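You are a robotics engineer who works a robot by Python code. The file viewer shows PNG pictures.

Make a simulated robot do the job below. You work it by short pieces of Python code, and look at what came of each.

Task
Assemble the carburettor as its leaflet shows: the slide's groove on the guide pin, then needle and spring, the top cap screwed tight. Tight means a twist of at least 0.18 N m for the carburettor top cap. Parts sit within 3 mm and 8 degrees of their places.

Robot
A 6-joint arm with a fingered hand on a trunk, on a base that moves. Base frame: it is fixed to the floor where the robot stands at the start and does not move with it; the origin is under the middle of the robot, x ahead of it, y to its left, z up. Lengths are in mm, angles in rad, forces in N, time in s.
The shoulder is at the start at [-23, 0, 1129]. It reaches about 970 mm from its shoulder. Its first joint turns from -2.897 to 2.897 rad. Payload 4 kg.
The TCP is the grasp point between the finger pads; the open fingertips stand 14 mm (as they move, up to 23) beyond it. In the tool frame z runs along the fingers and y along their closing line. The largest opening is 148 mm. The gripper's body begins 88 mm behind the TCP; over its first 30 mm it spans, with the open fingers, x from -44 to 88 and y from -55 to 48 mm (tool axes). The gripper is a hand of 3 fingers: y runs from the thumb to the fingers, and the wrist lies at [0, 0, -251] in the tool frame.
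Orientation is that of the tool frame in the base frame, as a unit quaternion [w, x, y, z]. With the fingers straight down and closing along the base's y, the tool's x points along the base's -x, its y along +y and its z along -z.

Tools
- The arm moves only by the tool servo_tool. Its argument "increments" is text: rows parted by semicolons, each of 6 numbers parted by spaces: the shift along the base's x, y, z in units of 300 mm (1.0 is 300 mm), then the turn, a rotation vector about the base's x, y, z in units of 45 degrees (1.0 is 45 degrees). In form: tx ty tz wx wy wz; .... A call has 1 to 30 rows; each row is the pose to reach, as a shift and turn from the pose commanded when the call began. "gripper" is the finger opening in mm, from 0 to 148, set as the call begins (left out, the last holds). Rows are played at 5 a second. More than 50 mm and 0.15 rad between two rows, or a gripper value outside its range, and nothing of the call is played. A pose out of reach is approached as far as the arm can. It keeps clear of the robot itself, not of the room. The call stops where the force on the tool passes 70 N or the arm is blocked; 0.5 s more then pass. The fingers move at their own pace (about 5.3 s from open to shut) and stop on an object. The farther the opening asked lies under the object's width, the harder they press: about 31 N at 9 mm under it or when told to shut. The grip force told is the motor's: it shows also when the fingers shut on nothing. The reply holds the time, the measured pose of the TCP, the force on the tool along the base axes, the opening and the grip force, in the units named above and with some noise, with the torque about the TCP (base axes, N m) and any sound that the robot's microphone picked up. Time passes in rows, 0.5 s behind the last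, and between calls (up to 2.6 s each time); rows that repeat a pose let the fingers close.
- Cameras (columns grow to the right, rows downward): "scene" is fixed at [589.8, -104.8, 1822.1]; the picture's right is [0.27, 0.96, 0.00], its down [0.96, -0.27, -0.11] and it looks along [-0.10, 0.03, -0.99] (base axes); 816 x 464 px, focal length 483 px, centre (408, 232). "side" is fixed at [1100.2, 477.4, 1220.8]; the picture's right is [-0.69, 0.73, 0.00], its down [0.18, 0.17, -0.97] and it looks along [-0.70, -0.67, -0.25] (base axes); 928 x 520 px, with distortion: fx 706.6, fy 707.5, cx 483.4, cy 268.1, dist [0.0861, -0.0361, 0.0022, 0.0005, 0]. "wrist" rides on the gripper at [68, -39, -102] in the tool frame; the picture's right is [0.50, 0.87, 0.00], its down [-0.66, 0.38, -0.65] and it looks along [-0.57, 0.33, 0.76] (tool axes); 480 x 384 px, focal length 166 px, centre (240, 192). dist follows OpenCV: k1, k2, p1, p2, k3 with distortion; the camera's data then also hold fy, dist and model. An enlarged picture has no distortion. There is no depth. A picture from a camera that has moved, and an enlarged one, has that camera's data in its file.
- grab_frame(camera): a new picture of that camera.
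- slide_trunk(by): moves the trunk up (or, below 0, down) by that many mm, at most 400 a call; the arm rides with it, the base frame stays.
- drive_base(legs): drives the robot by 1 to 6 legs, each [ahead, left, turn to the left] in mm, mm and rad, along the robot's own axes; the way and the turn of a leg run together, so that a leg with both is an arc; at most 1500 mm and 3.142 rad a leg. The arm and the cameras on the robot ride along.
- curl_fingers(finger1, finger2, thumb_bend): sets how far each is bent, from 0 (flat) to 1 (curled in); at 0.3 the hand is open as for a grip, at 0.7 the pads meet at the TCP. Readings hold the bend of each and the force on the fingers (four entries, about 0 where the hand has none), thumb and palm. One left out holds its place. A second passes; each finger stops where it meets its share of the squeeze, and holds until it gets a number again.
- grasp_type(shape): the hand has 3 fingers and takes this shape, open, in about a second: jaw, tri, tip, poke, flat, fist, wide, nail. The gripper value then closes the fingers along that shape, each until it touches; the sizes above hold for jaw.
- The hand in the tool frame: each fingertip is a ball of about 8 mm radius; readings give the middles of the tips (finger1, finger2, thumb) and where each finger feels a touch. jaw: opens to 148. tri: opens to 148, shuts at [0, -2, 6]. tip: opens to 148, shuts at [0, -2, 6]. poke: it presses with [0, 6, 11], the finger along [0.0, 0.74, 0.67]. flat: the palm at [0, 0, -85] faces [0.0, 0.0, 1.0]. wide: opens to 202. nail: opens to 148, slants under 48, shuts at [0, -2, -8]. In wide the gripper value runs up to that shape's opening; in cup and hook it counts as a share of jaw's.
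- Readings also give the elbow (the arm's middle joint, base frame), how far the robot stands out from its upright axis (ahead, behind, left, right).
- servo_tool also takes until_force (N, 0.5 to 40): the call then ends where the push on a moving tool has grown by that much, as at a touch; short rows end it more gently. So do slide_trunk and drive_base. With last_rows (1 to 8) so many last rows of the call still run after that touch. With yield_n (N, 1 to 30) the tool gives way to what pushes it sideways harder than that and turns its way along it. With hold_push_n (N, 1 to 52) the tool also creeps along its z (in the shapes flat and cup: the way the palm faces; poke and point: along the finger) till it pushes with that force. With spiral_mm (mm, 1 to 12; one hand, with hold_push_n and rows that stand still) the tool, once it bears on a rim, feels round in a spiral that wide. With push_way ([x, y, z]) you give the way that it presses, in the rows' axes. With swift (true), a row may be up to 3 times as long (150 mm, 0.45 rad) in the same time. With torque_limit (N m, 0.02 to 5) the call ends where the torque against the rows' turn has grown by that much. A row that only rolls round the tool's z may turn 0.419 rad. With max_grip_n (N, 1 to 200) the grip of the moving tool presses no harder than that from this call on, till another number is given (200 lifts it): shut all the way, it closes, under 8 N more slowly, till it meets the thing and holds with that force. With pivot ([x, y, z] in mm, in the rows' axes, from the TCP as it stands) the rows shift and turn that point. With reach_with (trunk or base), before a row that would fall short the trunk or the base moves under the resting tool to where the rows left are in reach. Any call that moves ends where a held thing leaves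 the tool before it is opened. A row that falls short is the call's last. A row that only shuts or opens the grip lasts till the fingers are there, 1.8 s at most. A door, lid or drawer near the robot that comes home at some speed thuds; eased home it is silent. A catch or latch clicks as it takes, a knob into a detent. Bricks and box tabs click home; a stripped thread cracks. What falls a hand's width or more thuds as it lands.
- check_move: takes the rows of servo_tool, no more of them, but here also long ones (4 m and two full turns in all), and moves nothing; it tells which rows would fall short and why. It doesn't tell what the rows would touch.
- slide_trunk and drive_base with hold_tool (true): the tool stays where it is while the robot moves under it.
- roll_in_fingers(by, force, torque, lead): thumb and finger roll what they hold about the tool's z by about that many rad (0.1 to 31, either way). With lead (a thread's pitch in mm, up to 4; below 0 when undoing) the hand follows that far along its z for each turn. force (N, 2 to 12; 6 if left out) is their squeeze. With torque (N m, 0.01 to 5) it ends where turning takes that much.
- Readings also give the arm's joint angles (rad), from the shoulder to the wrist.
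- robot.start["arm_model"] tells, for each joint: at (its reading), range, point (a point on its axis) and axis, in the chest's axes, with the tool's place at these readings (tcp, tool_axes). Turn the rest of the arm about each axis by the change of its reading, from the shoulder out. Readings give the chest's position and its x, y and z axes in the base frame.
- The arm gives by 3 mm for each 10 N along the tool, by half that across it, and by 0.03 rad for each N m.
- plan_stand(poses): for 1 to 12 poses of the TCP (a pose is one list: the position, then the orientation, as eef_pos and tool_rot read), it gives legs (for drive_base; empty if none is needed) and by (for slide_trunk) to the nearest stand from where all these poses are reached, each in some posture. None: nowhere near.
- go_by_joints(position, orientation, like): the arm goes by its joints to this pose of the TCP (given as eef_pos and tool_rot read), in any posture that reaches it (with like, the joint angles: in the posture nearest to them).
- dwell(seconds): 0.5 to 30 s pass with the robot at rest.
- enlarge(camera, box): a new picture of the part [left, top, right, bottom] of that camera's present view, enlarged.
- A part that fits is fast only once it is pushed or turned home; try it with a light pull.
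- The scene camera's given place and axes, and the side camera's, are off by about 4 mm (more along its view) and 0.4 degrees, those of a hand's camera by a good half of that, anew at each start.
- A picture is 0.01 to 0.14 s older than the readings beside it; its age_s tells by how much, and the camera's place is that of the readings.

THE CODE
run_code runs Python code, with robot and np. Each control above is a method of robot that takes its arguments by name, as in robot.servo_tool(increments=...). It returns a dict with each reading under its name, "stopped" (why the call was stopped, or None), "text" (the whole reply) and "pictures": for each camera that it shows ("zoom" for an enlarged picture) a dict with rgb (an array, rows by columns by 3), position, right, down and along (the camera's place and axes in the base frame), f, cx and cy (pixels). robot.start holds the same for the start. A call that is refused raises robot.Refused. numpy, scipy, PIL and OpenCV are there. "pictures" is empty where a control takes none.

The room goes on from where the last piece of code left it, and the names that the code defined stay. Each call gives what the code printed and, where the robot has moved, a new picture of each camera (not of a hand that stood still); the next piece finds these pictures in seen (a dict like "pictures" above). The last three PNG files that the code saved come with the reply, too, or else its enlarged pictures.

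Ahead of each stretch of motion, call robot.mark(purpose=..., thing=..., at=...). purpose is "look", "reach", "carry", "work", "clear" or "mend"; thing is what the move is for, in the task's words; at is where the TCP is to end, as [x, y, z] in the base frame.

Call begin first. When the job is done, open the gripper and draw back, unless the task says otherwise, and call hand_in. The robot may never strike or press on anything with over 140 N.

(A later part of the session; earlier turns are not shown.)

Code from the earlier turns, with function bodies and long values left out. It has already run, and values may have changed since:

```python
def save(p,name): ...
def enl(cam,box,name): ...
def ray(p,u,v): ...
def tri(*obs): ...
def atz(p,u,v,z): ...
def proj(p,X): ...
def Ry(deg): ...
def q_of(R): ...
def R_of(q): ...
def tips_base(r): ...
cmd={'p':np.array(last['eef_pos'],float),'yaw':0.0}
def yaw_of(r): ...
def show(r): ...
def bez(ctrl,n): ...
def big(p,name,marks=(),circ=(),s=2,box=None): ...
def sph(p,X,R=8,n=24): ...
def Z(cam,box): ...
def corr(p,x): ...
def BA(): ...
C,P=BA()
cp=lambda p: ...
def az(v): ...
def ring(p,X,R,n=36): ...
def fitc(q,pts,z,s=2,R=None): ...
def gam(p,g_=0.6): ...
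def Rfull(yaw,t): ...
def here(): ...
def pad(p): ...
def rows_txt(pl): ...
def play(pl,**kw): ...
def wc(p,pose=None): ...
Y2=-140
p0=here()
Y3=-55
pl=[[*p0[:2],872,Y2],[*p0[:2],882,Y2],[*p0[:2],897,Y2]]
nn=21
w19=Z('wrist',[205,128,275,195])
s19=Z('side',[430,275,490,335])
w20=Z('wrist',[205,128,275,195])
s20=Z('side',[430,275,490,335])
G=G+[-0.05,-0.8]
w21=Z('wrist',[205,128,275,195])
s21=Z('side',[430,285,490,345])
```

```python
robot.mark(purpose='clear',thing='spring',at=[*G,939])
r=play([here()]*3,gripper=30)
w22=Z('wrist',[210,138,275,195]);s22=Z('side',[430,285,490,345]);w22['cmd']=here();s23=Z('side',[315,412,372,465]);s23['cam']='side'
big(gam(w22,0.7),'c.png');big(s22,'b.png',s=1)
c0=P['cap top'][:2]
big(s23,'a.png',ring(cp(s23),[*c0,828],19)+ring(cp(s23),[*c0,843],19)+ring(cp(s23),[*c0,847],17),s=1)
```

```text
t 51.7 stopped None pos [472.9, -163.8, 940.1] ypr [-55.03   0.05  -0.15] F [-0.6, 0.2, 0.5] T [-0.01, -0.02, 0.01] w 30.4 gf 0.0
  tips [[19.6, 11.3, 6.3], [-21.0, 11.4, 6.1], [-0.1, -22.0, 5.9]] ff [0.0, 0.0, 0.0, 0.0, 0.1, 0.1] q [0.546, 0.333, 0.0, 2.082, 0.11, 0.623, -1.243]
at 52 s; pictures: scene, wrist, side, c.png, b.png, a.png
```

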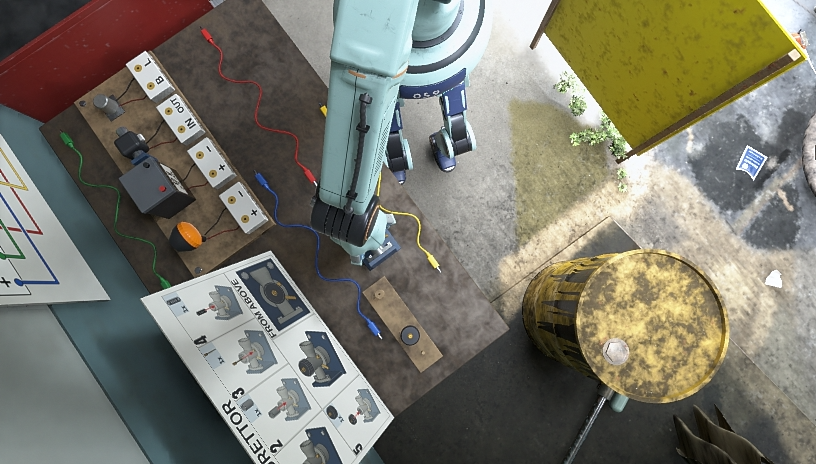

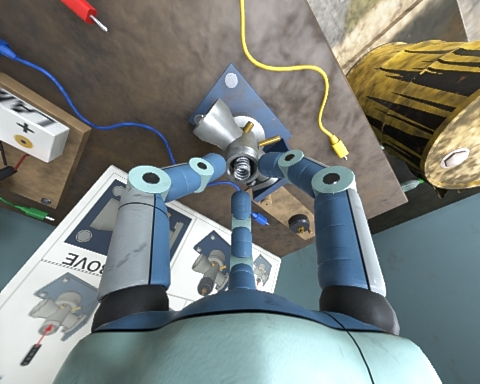

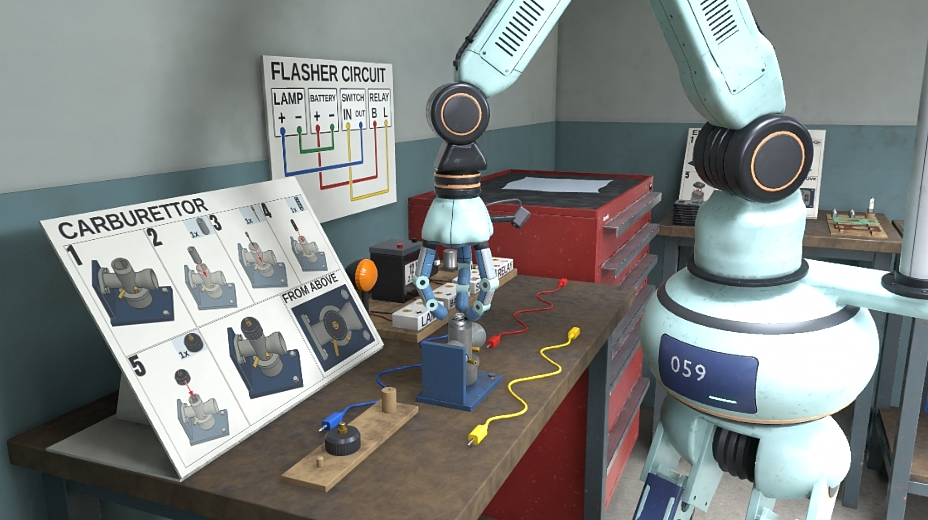

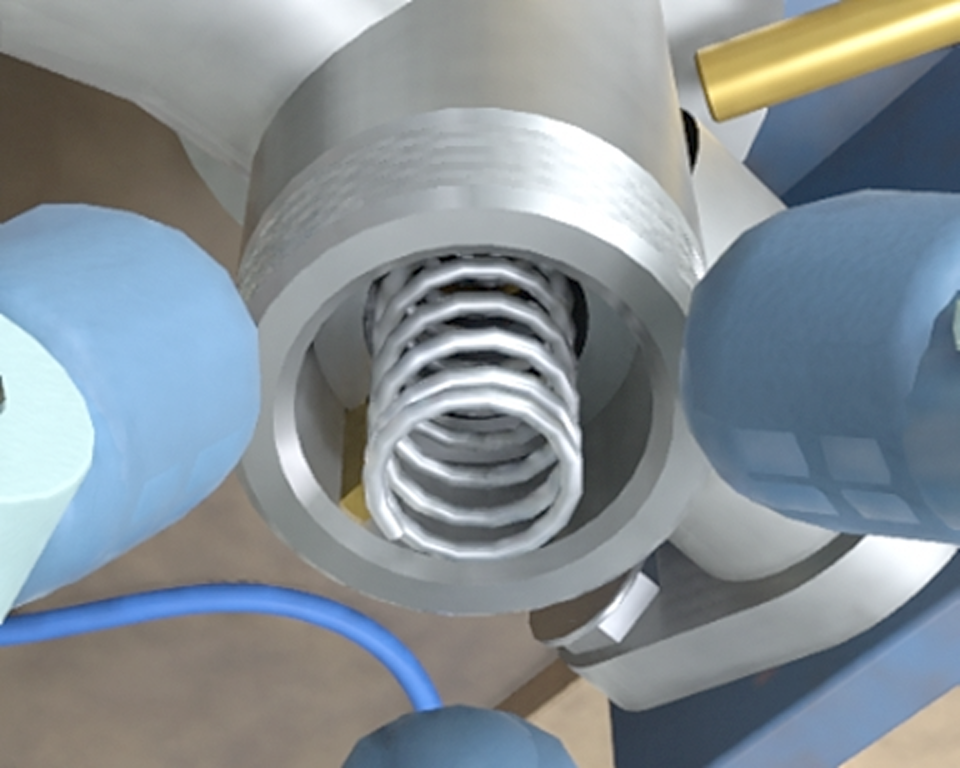

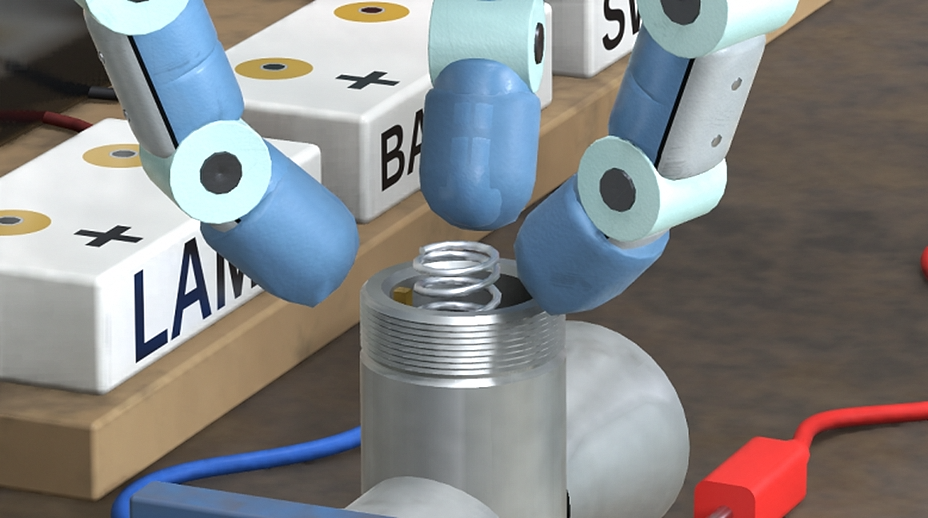

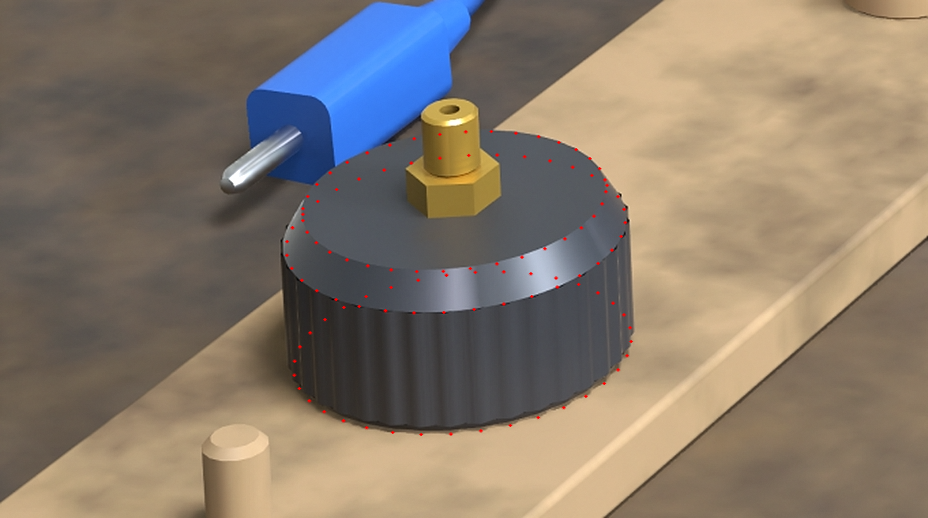

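```python
CP=np.array([682.0,-136.0]);p0=here();Y4=40
robot.mark(purpose='reach',thing='top cap',at=[*CP,844.5])
pl=bez([[p0[0]+3,p0[1],992,Y3+5,0,0],[*CP,975,Y4-10,0,0],[*CP,925,Y4,0,0],[*CP,845,Y4,0,0]],26);print(pl[:,:4])
print(robot.check_move(increments=rows_txt(pl))['text'])
r=play(pl,gripper=53)
w24=Z('wrist',[180,130,300,226]);s24=Z('side',[305,400,385,470]);w24['cmd']=here();s24['cam']='side'
ax=[np.r_[cmd['p'][:2],z] for z in (858.2,847.3)]
big(w24,'c.png',[proj(wc(w24),x) for x in ax]+ring(wc(w24),ax[1],17));big(s24,'b.png',[proj(cp(s24),x) for x in ax],s=1)
g3=Z('scene',[352,221,380,245]);big(gam(g3,0.7),'a.png',s=1)
```

```text
max step 18.442803085730993 0.13488529575505226
[[ 472.86 -163.86  941.87  -54.56]
 [ 474.47 -163.67  946.01  -53.63]
 [ 477.76 -163.26  950.56  -52.  ]
 [ 483.21 -162.57  955.17  -49.5 ]
 [ 491.18 -161.53  959.51  -45.99]
 [ 501.75 -160.14  963.25  -41.45]
 [ 514.83 -158.41  966.12  -35.9 ]
 [ 530.06 -156.39  967.89  -29.47]
 [ 546.93 -154.14  968.4   -22.36]
 [ 564.8  -151.75  967.52  -14.81]
 [ 582.93 -149.32  965.22   -7.08]
 [ 600.63 -146.95  961.47    0.55]
 [ 617.23 -144.72  956.34    7.81]
 [ 632.22 -142.7   949.92   14.5 ]
 [ 645.21 -140.96  942.33   20.44]
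 [ 655.99 -139.51  933.75   25.52]
 [ 664.54 -138.35  924.38   29.71]
 [ 670.97 -137.49  914.42   33.02]
 [ 675.53 -136.87  904.13   35.52]
 [ 678.53 -136.47  893.76   37.31]
 [ 680.35 -136.22  883.57   38.51]
 [ 681.34 -136.09  873.84   39.26]
 [ 681.79 -136.03  864.84   39.69]
 [ 681.96 -136.01  856.86   39.9 ]
 [ 682.   -136.    850.16   39.98]
 [ 682.   -136.    845.     40.  ]]
every row is in reach
fingertips at the last pose, as now bent (base frame): [[659.0, -141.0, 841.0], [690.0, -115.0, 841.0], [696.0, -154.0, 841.0]]
t 57.2 stopped None pos [682.1, -136.7, 846.5] ypr [40.24  0.07  0.15] F [-0.1, -0.4, -1.3] T [0.03, 0.03, 0.02] w 53.1 gf 0.0
  tips [[30.3, 16.8, 5.3], [-29.2, 17.0, 5.7], [0.0, -34.7, 6.5]] ff [0.0, 0.0, 0.1, 0.1, 0.0, 0.0] q [0.318, 0.848, 0.0, 1.365, 0.056, 0.81, -2.625]
at 57 s; pictures: scene, wrist, side, c.png, b.png, a.png
```

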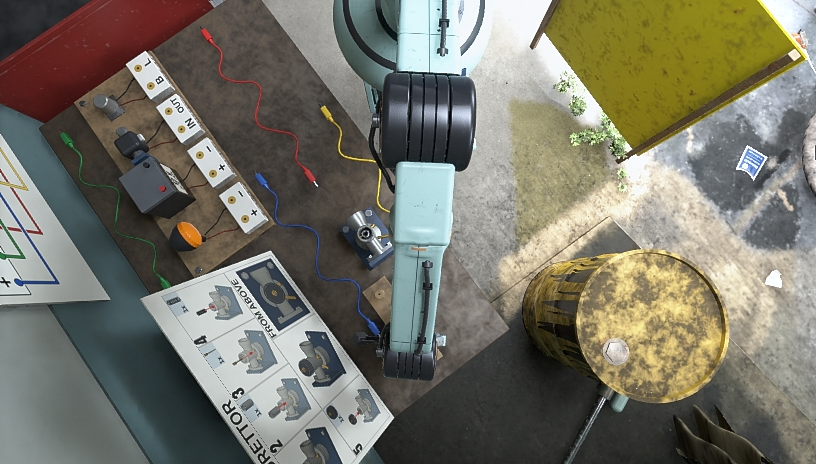

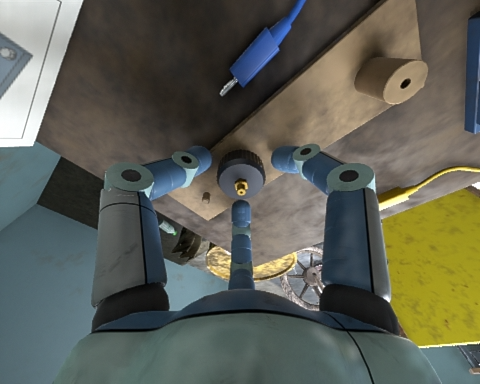

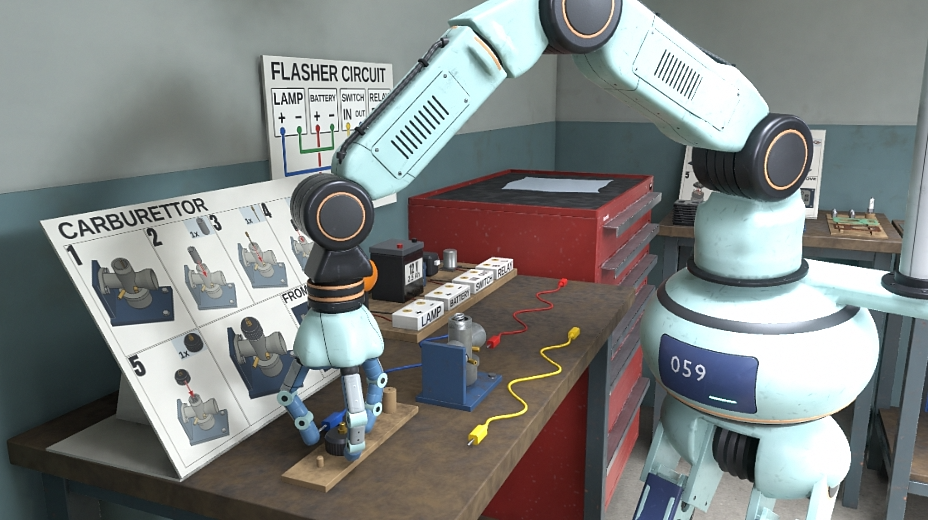

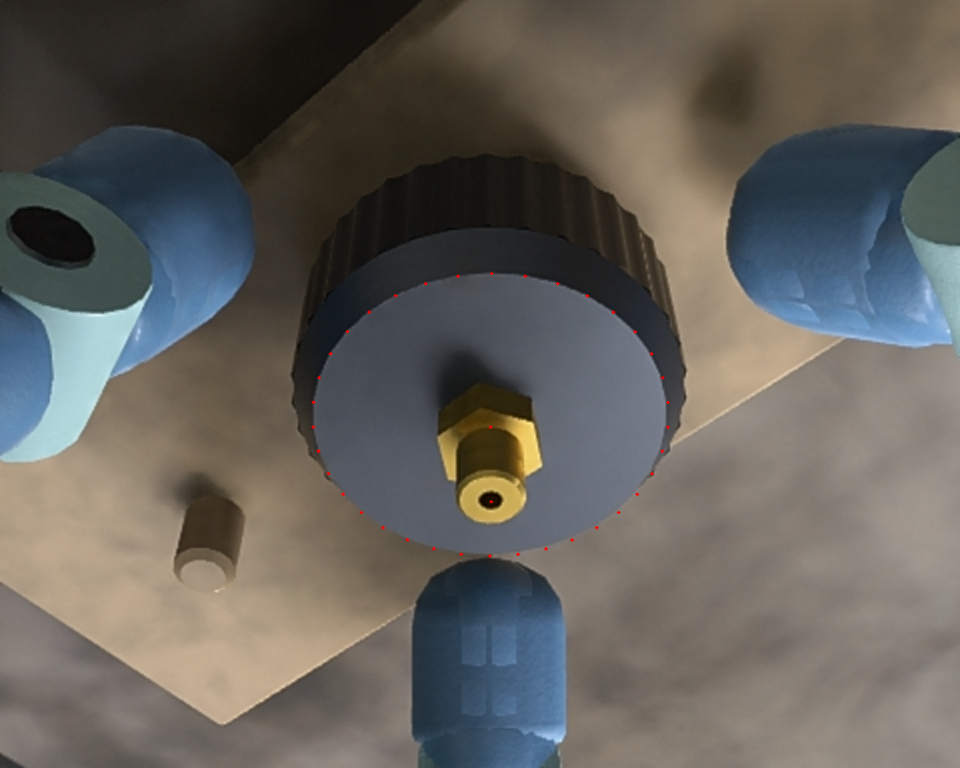

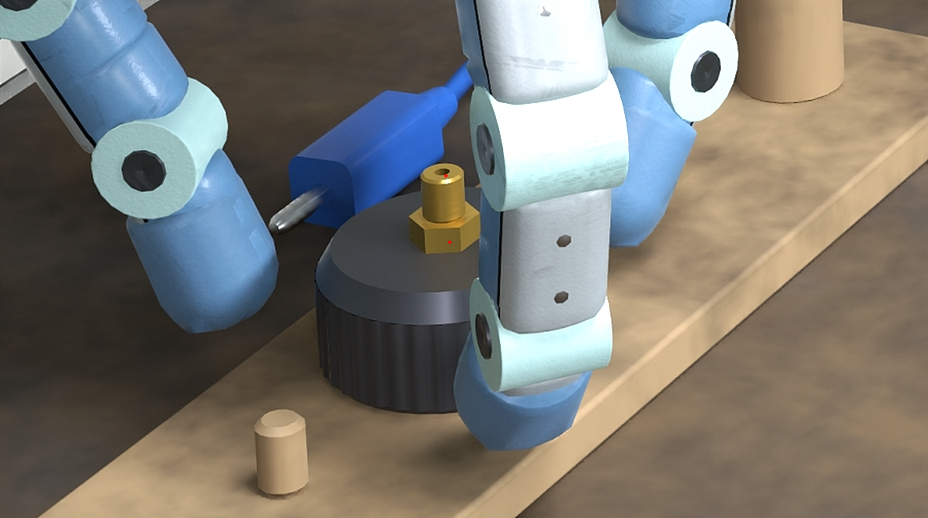

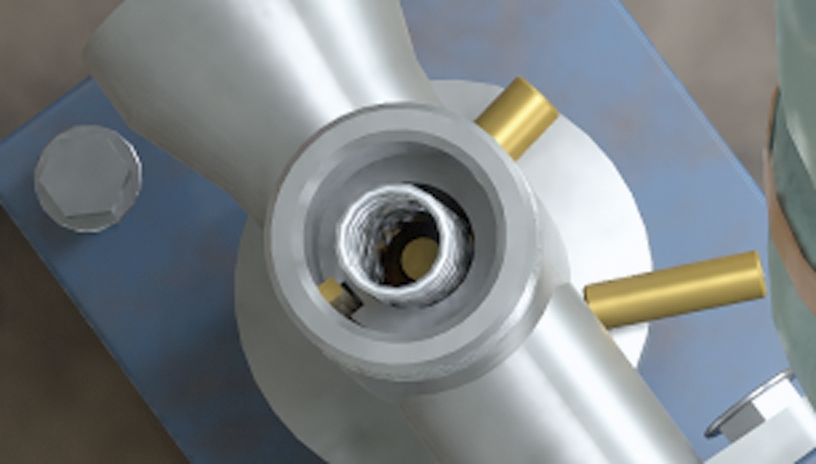

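```python
p0=here();p0[2]=844.0
r=play([p0]*5,gripper=0,max_grip_n=25)
w25=Z('wrist',[180,130,300,226]);s25=Z('side',[305,400,385,470]);w25['cmd']=here()
ax=[np.r_[cmd['p'][:2],z] for z in (858.2,847.3)]
big(w25,'c.png',[proj(wc(w25),x) for x in ax]+ring(wc(w25),ax[1],17));big(s25,'b.png',s=1);print(r.get('touch'))
```

```text
t 58.7 stopped None pos [682.3, -136.5, 846.7] ypr [40.24  0.11  0.04] F [1.1, -0.7, -0.7] T [0.03, 0.0, 0.02] w 34.9 gf 18.6
  tips [[20.9, 11.9, 4.7], [-19.6, 11.6, 4.5], [-0.2, -24.2, 4.9]] ff [15.8, 15.7, 0.0, 0.0, 16.0, 0.1] q [0.318, 0.85, 0.0, 1.365, 0.056, 0.808, -2.625]
[[16.3, 9.0, 4.1], [-16.0, 10.1, 4.6], [-0.4, -18.3, 4.8]]
at 59 s; pictures: scene, wrist, side, c.png, b.png
```

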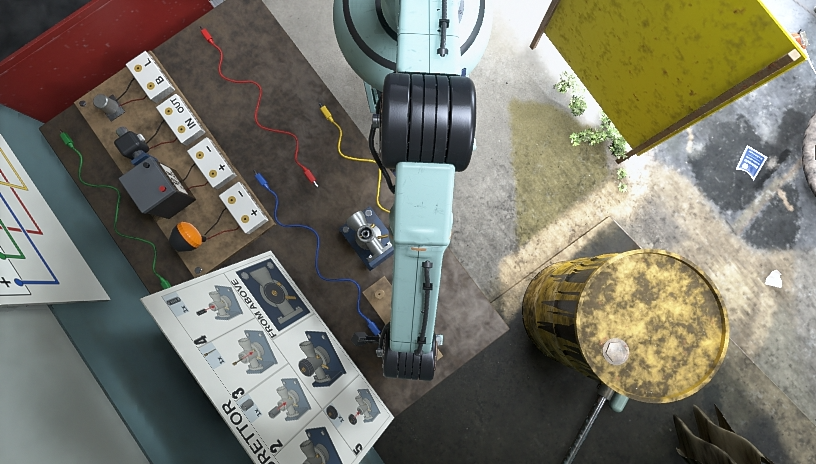

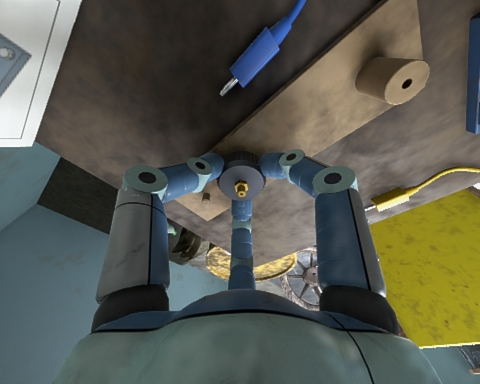

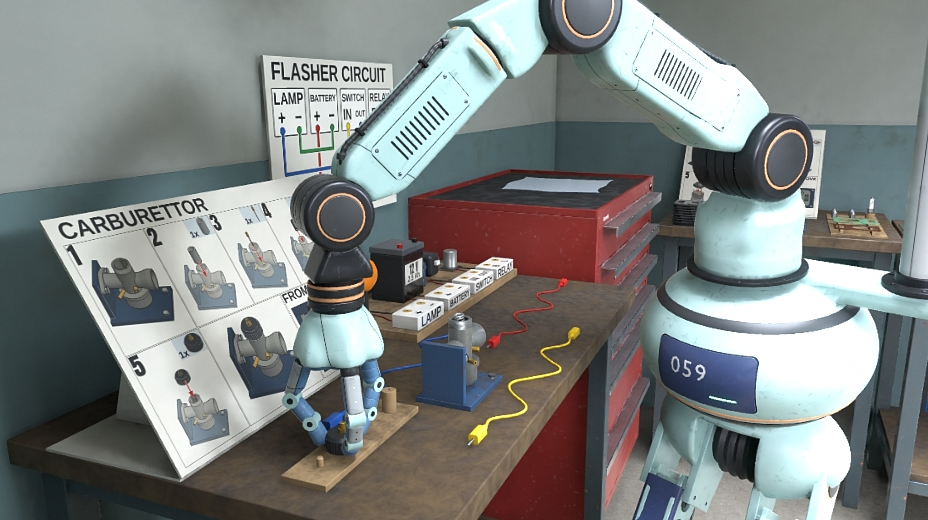

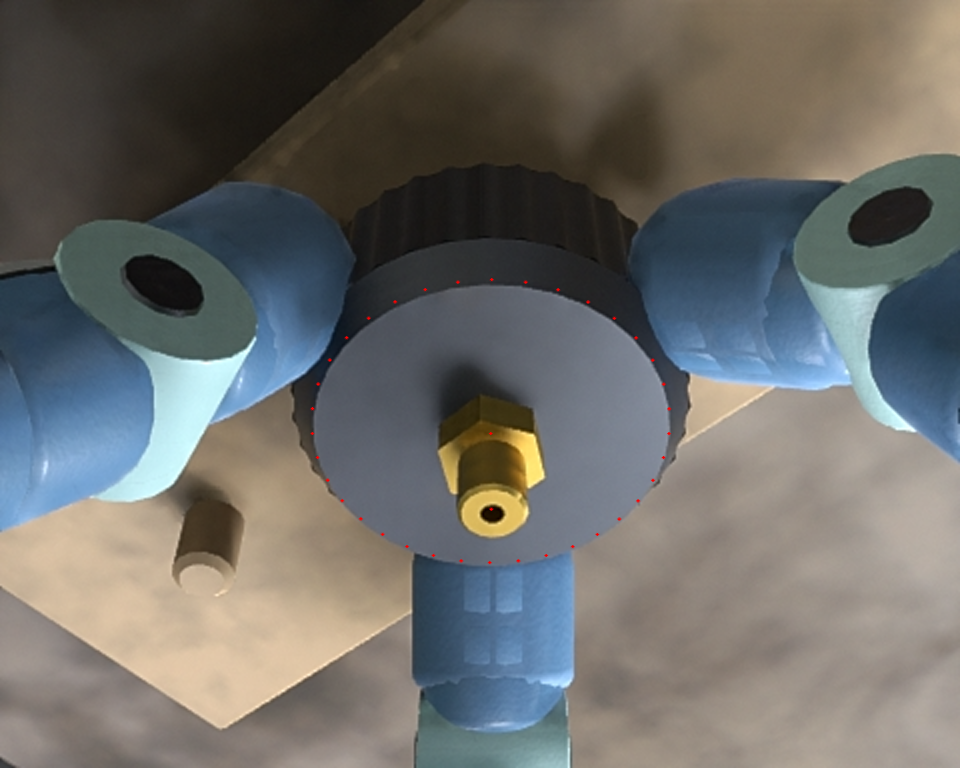

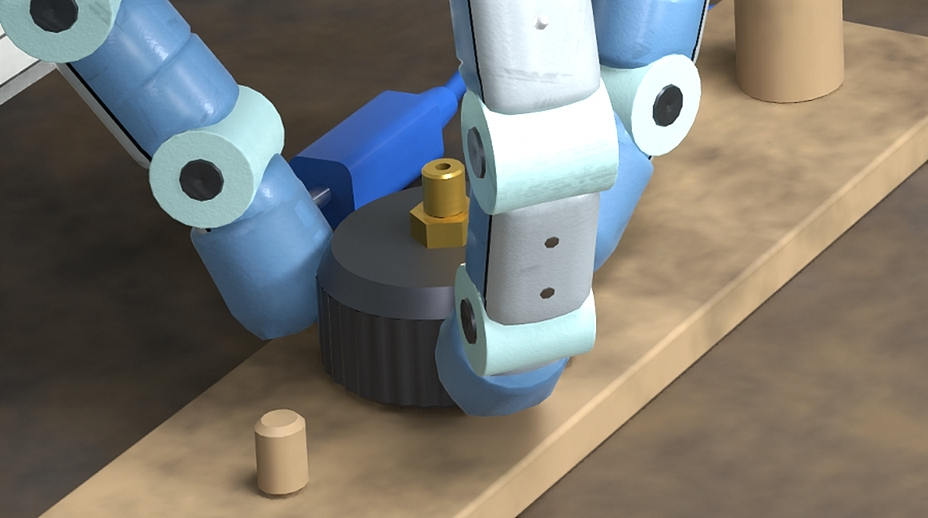

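```python
print('rim from w22',fitc(wc(w22),[(273,425),(677,425),(475,585),(475,246)],922.7))
p0=here();G=np.array([471.0,-162.6])
robot.mark(purpose='carry',thing='top cap',at=[*G,930])
pl=bez([[*p0[:2],900,Y4,0,0],[*p0[:2],990,Y4,0,0],[*G,985,Y4,0,0],[*G,975,Y4,0,0],[*G,946,Y4,0,0]],22);print(pl[:,:3])
r=play(pl)
w26=Z('wrist',[190,125,290,205]);s26=Z('side',[425,285,495,350]);w26['cmd']=here();s26['cam']='side'
big(gam(w26,0.7),'c.png',ring(wc(w26),[*G,921.3],15.25)+ring(wc(w26),[*G,912],15.25)+ring(wc(w26),[*G,946+3.3+0.7],16.9));big(s26,'b.png',s=1)
```

```text
rim from w22 (array([ 472.1 , -162.88,   12.63]), array([ 0.06,  0.06, -0.06, -0.06]))
max step 24.822034886440225 2.4802620430283604e-16
[[ 681.98 -136.    849.67]
 [ 681.8  -136.03  857.77]
 [ 681.02 -136.12  868.17]
 [ 678.96 -136.38  880.58]
 [ 674.71 -136.92  894.44]
 [ 667.37 -137.84  909.04]
 [ 656.23 -139.25  923.55]
 [ 641.01 -141.17  937.14]
 [ 622.   -143.56  949.08]
 [ 600.05 -146.33  958.84]
 [ 576.5  -149.3   966.09]
 [ 552.95 -152.27  970.78]
 [ 531.   -155.04  973.05]
 [ 511.99 -157.43  973.2 ]
 [ 496.77 -159.35  971.63]
 [ 485.63 -160.76  968.76]
 [ 478.29 -161.68  965.04]
 [ 474.04 -162.22  960.84]
 [ 471.98 -162.48  956.52]
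 [ 471.2  -162.57  952.4 ]
 [ 471.02 -162.6   948.8 ]
 [ 471.   -162.6   946.  ]]
t 63.6 stopped None pos [470.5, -162.0, 946.9] ypr [40.24  0.07  0.15] F [0.9, -0.8, 0.1] T [-0.01, 0.03, -0.04] w 35.3 gf 25.4
  tips [[20.1, 12.2, 4.8], [-21.4, 12.3, 4.7], [-0.2, -23.1, 4.5]] ff [21.4, 23.1, 0.0, 0.0, 23.2, 0.0] q [0.55, 0.314, 0.0, 2.086, 0.113, 0.639, -2.909]
at 64 s; pictures: scene, wrist, side, c.png, b.png
```

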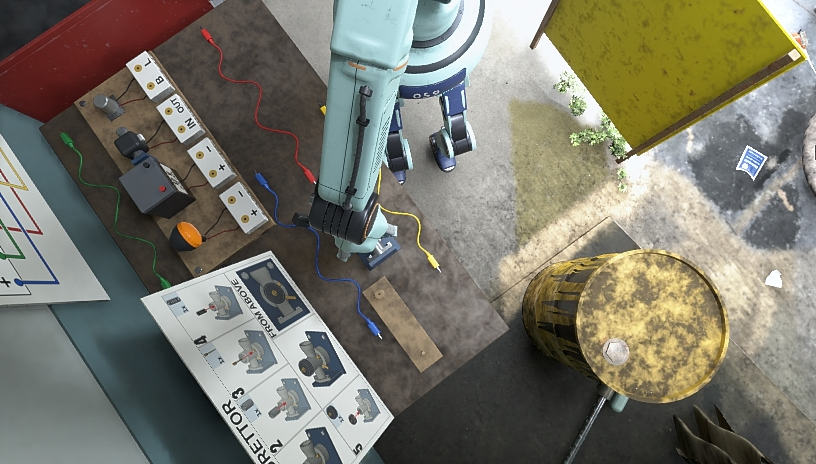

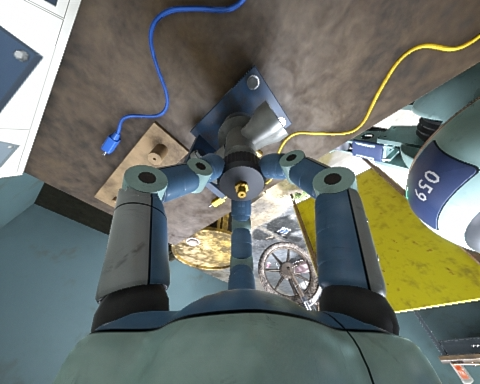

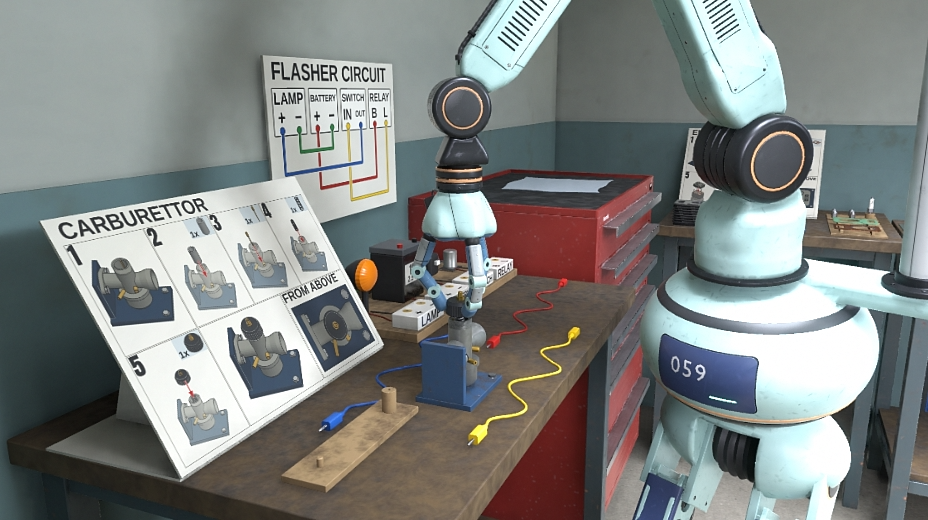

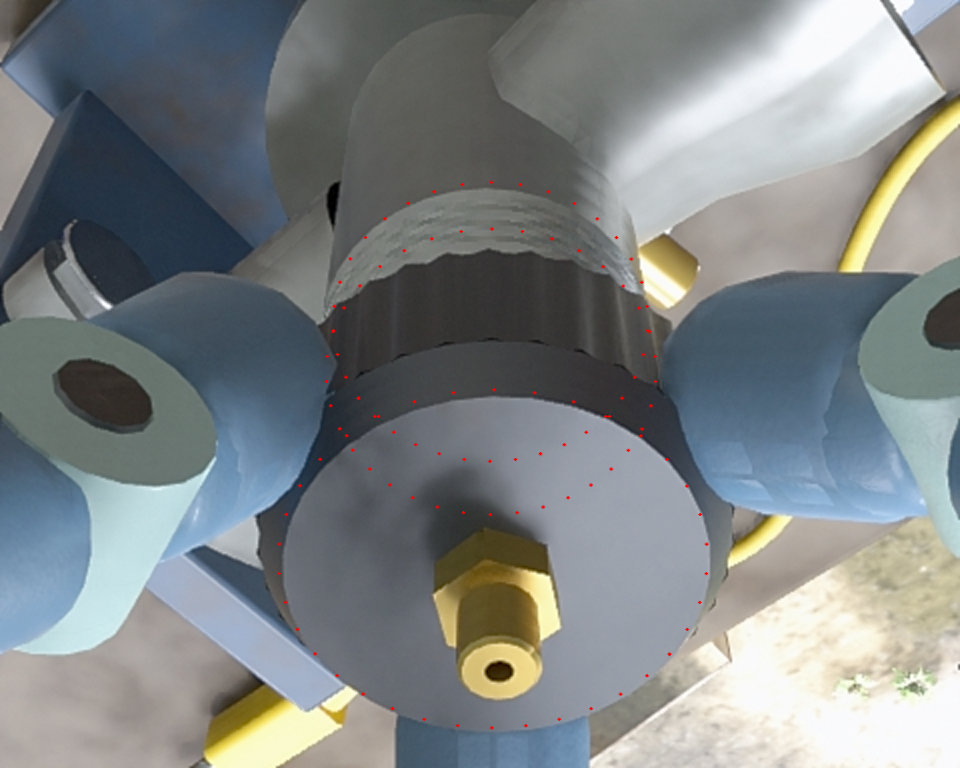

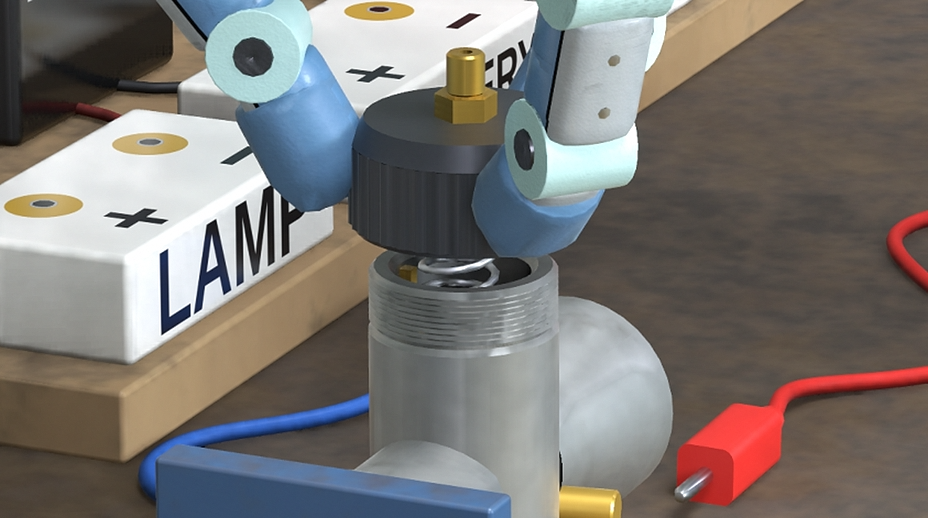

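```python
G=np.array([472.0,-162.9])
r=play([[*G,z,Y4] for z in(944,941,939,937,935.5,934,932.5,931,929.5,928,926.5,925,923.5)],until_force=5);print(r['text'])
w27=Z('wrist',[190,125,290,205]);s27=Z('side',[425,285,495,350]);w27['cmd']=here();s27['cam']='side'
big(gam(w27,0.7),'c.png');big(s27,'b.png',s=1)
```

```text
t 65.9 stopped stopped in row 9: the force on the tool changed by as much as was asked; the commanded pose now lies on the row's line, as far along as the tool got pos [470.8, -162.6, 936.1] ypr [40.24  0.03  0.25] F [-0.3, 0.0, 1.7] T [0.03, 0.02, 0.03] w 35.6 gf 24.8
  tips [[20.1, 12.2, 4.8], [-21.4, 12.3, 4.7], [-0.2, -23.1, 4.5]] ff [22.2, 23.7, 0.0, 0.0, 23.7, 0.0] q [0.548, 0.342, 0.0, 2.089, 0.119, 0.606, -2.913]
   stopped in row 9 the force on the tool changed by as much as was asked; the commanded pose now lies on the row's line, as far along as the tool got
time: 65.9
eef_pos: [470.8, -162.6, 936.1]
tool_rot: [-0.001, -0.344, 0.939, 0.002]
force: [-0.3, 0.0, 1.7]
wrist_torque: [0.03, 0.02, 0.03]
grip_width: 35.6
grip_force: 24.8
shape: jaw
bend: [0.62, 0.62, 0.6]
finger forces: [22.2, 23.7, 0.0, 0.0, 23.7, 0.0]
fingertips: [[20.1, 12.2, 4.8], [-21.4, 12.3, 4.7], [-0.2, -23.1, 4.5]]
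touch: [[15.6, 10.3, 4.8], [-15.5, 10.3, 4.7], [0.0, -19.6, 3.6]]
joint angles: [0.548, 0.342, 0.0, 2.089, 0.119, 0.606, -2.913]
elbow: [287.9, -28.9, 1448.7]
joints allow a turn about the tool's z of: [5.934, 0.0]
trunk travel left (down, up): [-278.0, 38.0]
robot x, y, heading: [131.1, 52.1, 0.0]
stands out: [402.0, 275.0, 361.0, 320.0]
chest position: [77.2, 53.2, 1133.1]
chest axes: [[0.9917, -0.0001, -0.1284], [0.0001, 1.0, 0.0], [0.1284, 0.0, 0.9917]]
stopped in row 9: the force on the tool changed by as much as was asked; the commanded pose now lies on the row's line, as far along as the tool got
at 66 s; pictures: scene, wrist, side, c.png, b.png
```

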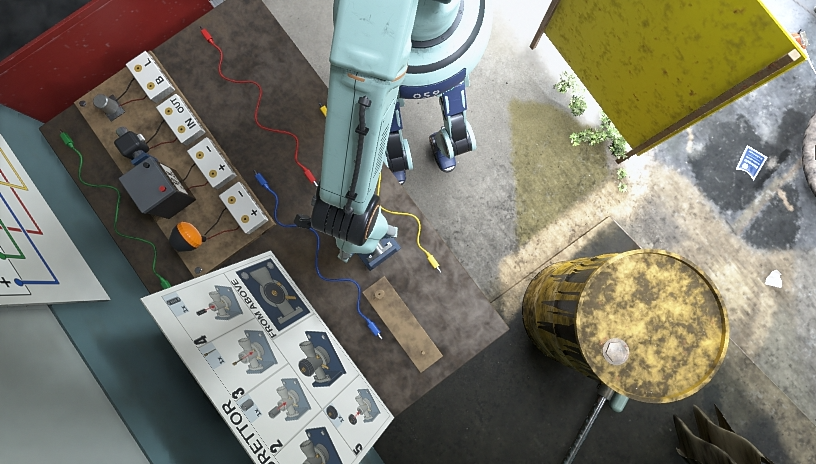

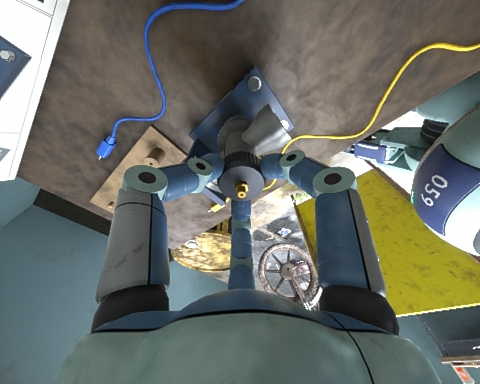

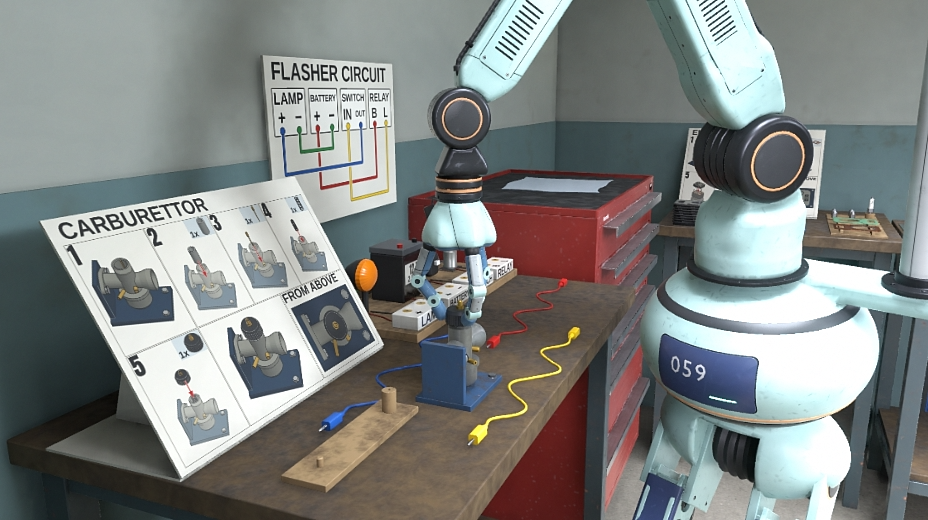

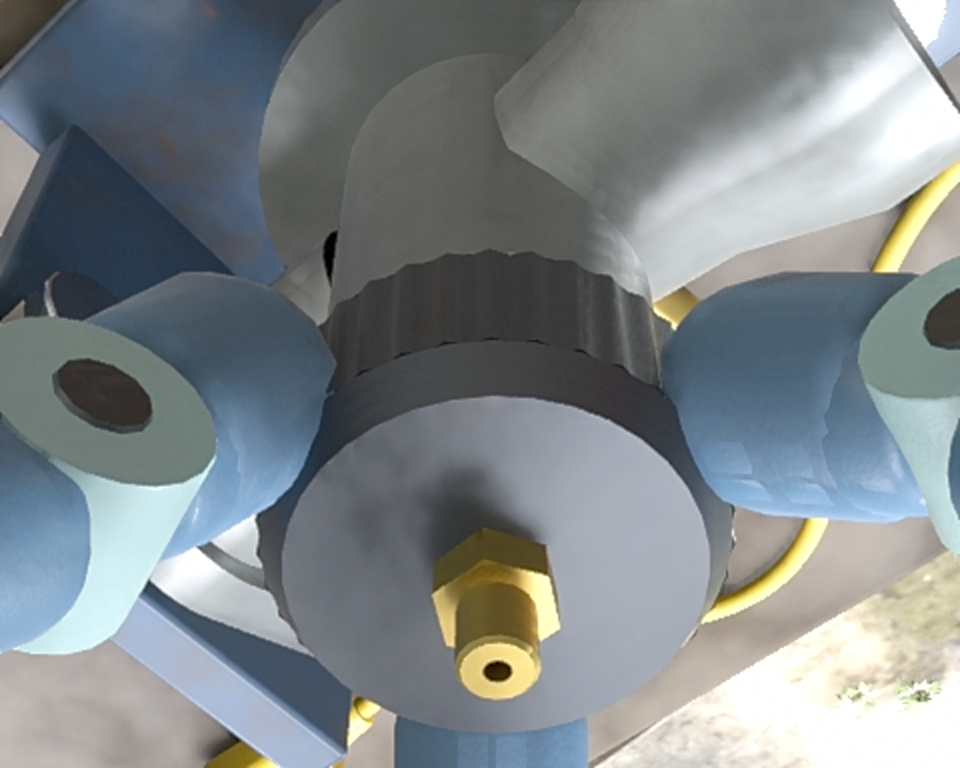

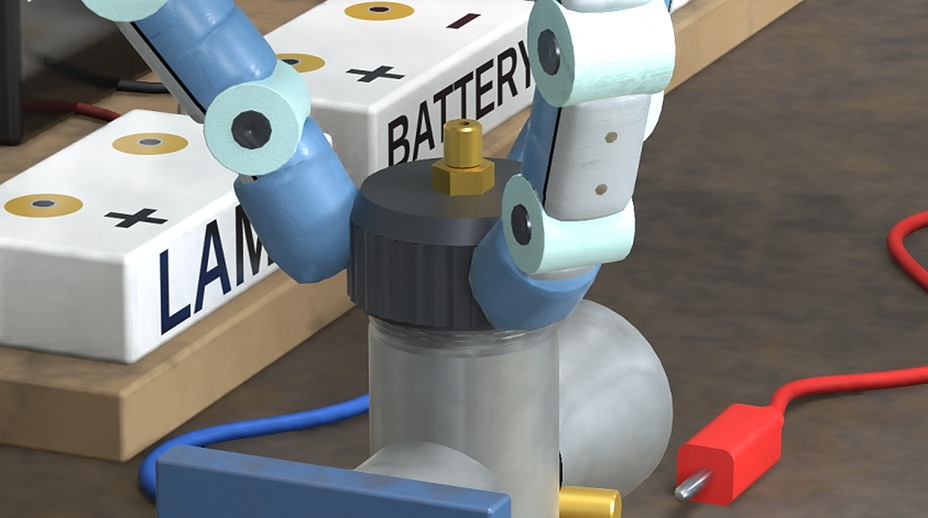

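```python
robot.mark(purpose='work',thing='top cap',at=[471,-162.6,932])
def turn(steps,**kw):
    p0=here();return play([[*p0[:3],p0[3]-a_] for a_ in np.cumsum(steps)],**kw)
r=turn([3,7]+[11]*19,hold_push_n=6,torque_limit=0.15,max_grip_n=14);print(r['text'])
w28=Z('wrist',[190,125,290,205]);s28=Z('side',[425,285,495,350])
big(gam(w28,0.7),'c.png');big(s28,'b.png',s=1)
```

```text
t 70.6 stopped None pos [469.7, -163.8, 934.3] ypr [-179.08    0.     -0.11] F [-0.5, 0.0, 5.8] T [0.09, 0.0, 0.06] w 35.4 gf 14.2
  tips [[20.1, 12.2, 4.8], [-20.5, 11.0, 5.3], [0.1, -23.5, 4.8]] ff [11.4, 13.8, 0.0, 0.0, 14.1, 0.0] q [0.548, 0.344, 0.0, 2.089, 0.12, 0.604, 0.909]
time: 70.6
eef_pos: [469.7, -163.8, 934.3]
tool_rot: [-0.001, 1.0, 0.008, 0.0]
force: [-0.5, 0.0, 5.8]
wrist_torque: [0.09, 0.0, 0.06]
grip_width: 35.4
grip_force: 14.2
shape: jaw
bend: [0.62, 0.62, 0.6]
finger forces: [11.4, 13.8, 0.0, 0.0, 14.1, 0.0]
fingertips: [[20.1, 12.2, 4.8], [-20.5, 11.0, 5.3], [0.1, -23.5, 4.8]]
touch: [[15.4, 8.9, 5.0], [-17.2, 9.2, 4.5], [-0.1, -19.2, 5.0]]
joint angles: [0.548, 0.344, 0.0, 2.089, 0.12, 0.604, 0.909]
elbow: [287.2, -30.0, 1448.9]
joints allow a turn about the tool's z of: [2.094, -3.84]
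trunk travel left (down, up): [-278.0, 38.0]
robot x, y, heading: [131.1, 52.1, 0.0]
stands out: [435.0, 276.0, 361.0, 275.0]
chest position: [76.9, 53.4, 1133.1]
chest axes: [[0.9918, -0.0001, -0.1282], [0.0001, 1.0, -0.0002], [0.1282, 0.0002, 0.9918]]
at 71 s; pictures: scene, wrist, side, c.png, b.png
```

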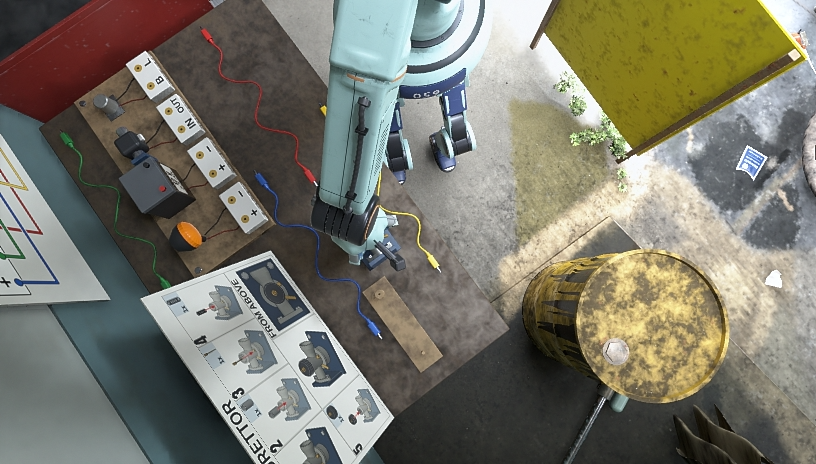

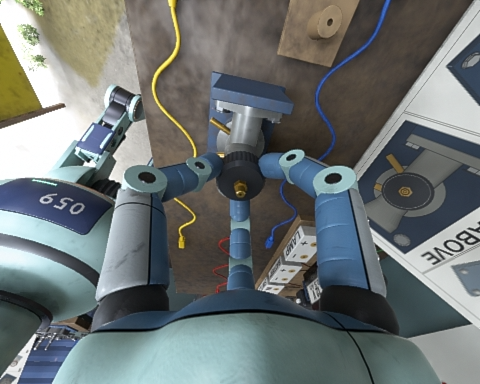

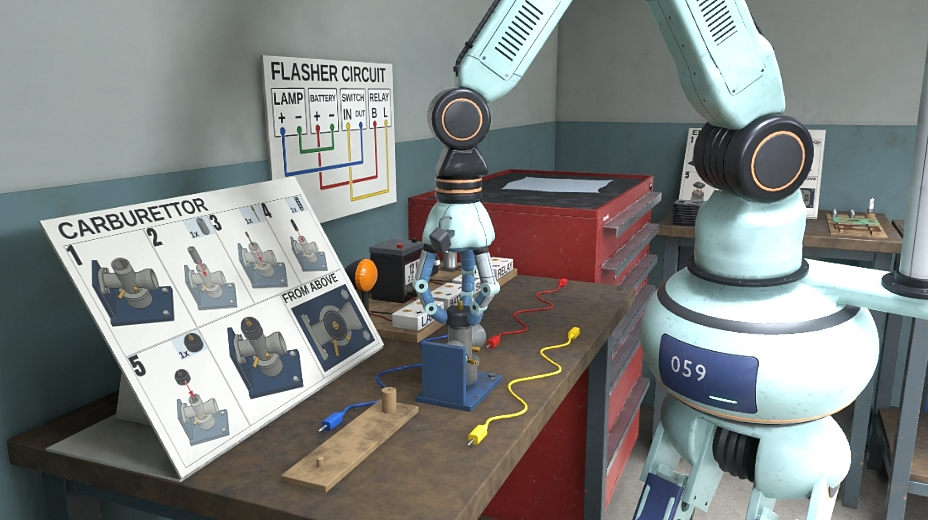

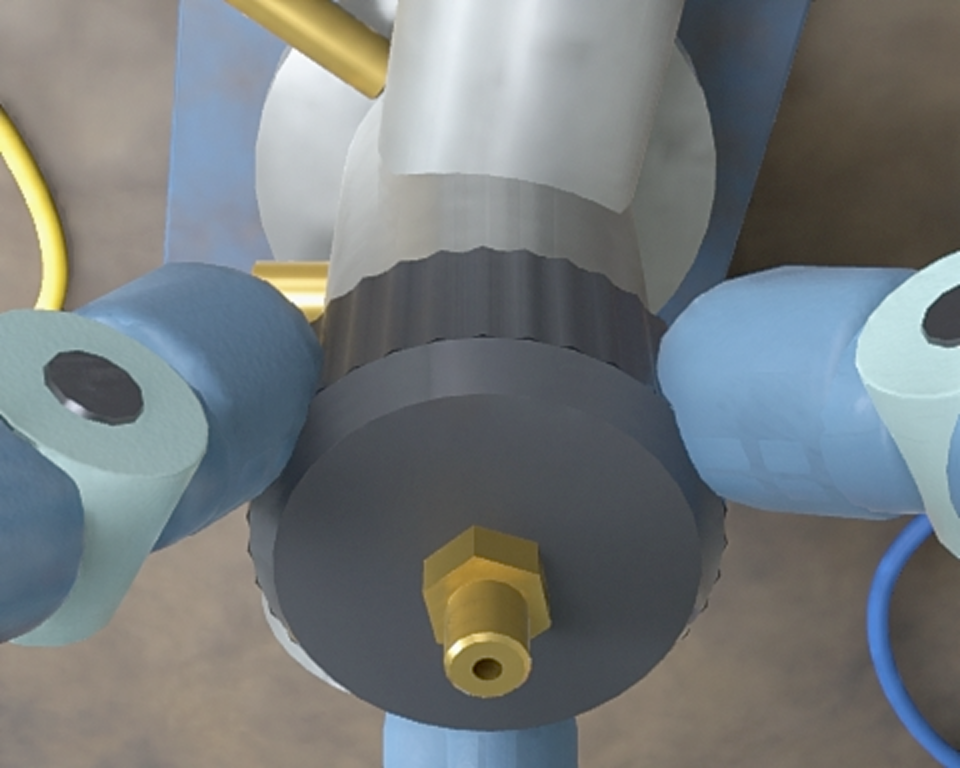

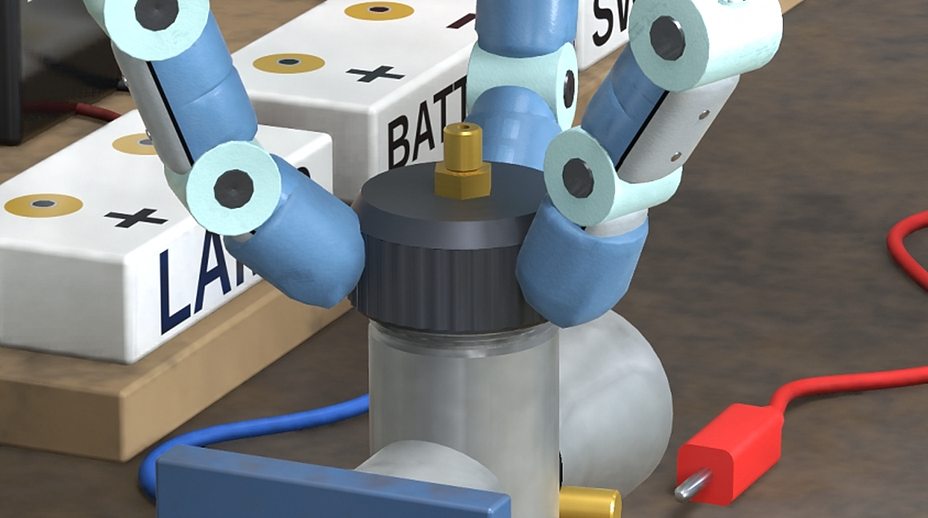

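```python
r=turn([4]+[5.6]*20,hold_push_n=6,torque_limit=0.2);print(r['text'])
w29=Z('wrist',[190,125,290,205]);s29=Z('side',[425,285,495,350])
big(gam(w29,0.7),'c.png');big(s29,'b.png',s=1)
```

```text
t 75.1 stopped None pos [469.4, -163.4, 933.9] ypr [65.35  0.1   0.06] F [-2.2, 1.4, 4.5] T [0.01, 0.03, 0.04] w 36.1 gf 13.5
  tips [[21.7, 11.3, 5.0], [-21.3, 11.3, 5.3], [0.1, -23.5, 4.8]] ff [13.2, 13.3, 0.0, 0.0, 12.6, 0.0] q [0.545, 0.344, 0.0, 2.091, 0.113, 0.6, 2.937]
time: 75.1
eef_pos: [469.4, -163.4, 933.9]
tool_rot: [-0.001, -0.54, 0.842, 0.0]
force: [-2.2, 1.4, 4.5]
wrist_torque: [0.01, 0.03, 0.04]
grip_width: 36.1
grip_force: 13.5
shape: jaw
bend: [0.62, 0.62, 0.6]
finger forces: [13.2, 13.3, 0.0, 0.0, 12.6, 0.0]
fingertips: [[21.7, 11.3, 5.0], [-21.3, 11.3, 5.3], [0.1, -23.5, 4.8]]
touch: [[16.3, 9.2, 5.3], [-15.9, 9.1, 5.7], [0.1, -19.2, 4.8]]
joint angles: [0.545, 0.344, 0.0, 2.091, 0.113, 0.6, 2.937]
elbow: [288.6, -32.3, 1449.0]
joints allow a turn about the tool's z of: [0.0, -5.934]
trunk travel left (down, up): [-278.0, 38.0]
robot x, y, heading: [131.1, 52.1, 0.0]
stands out: [406.0, 276.0, 361.0, 323.0]
chest position: [76.9, 53.4, 1133.1]
chest axes: [[0.9918, -0.0001, -0.1281], [0.0001, 1.0, -0.0002], [0.1281, 0.0002, 0.9918]]
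at 75 s; pictures: scene, wrist, side, c.png, b.png
```

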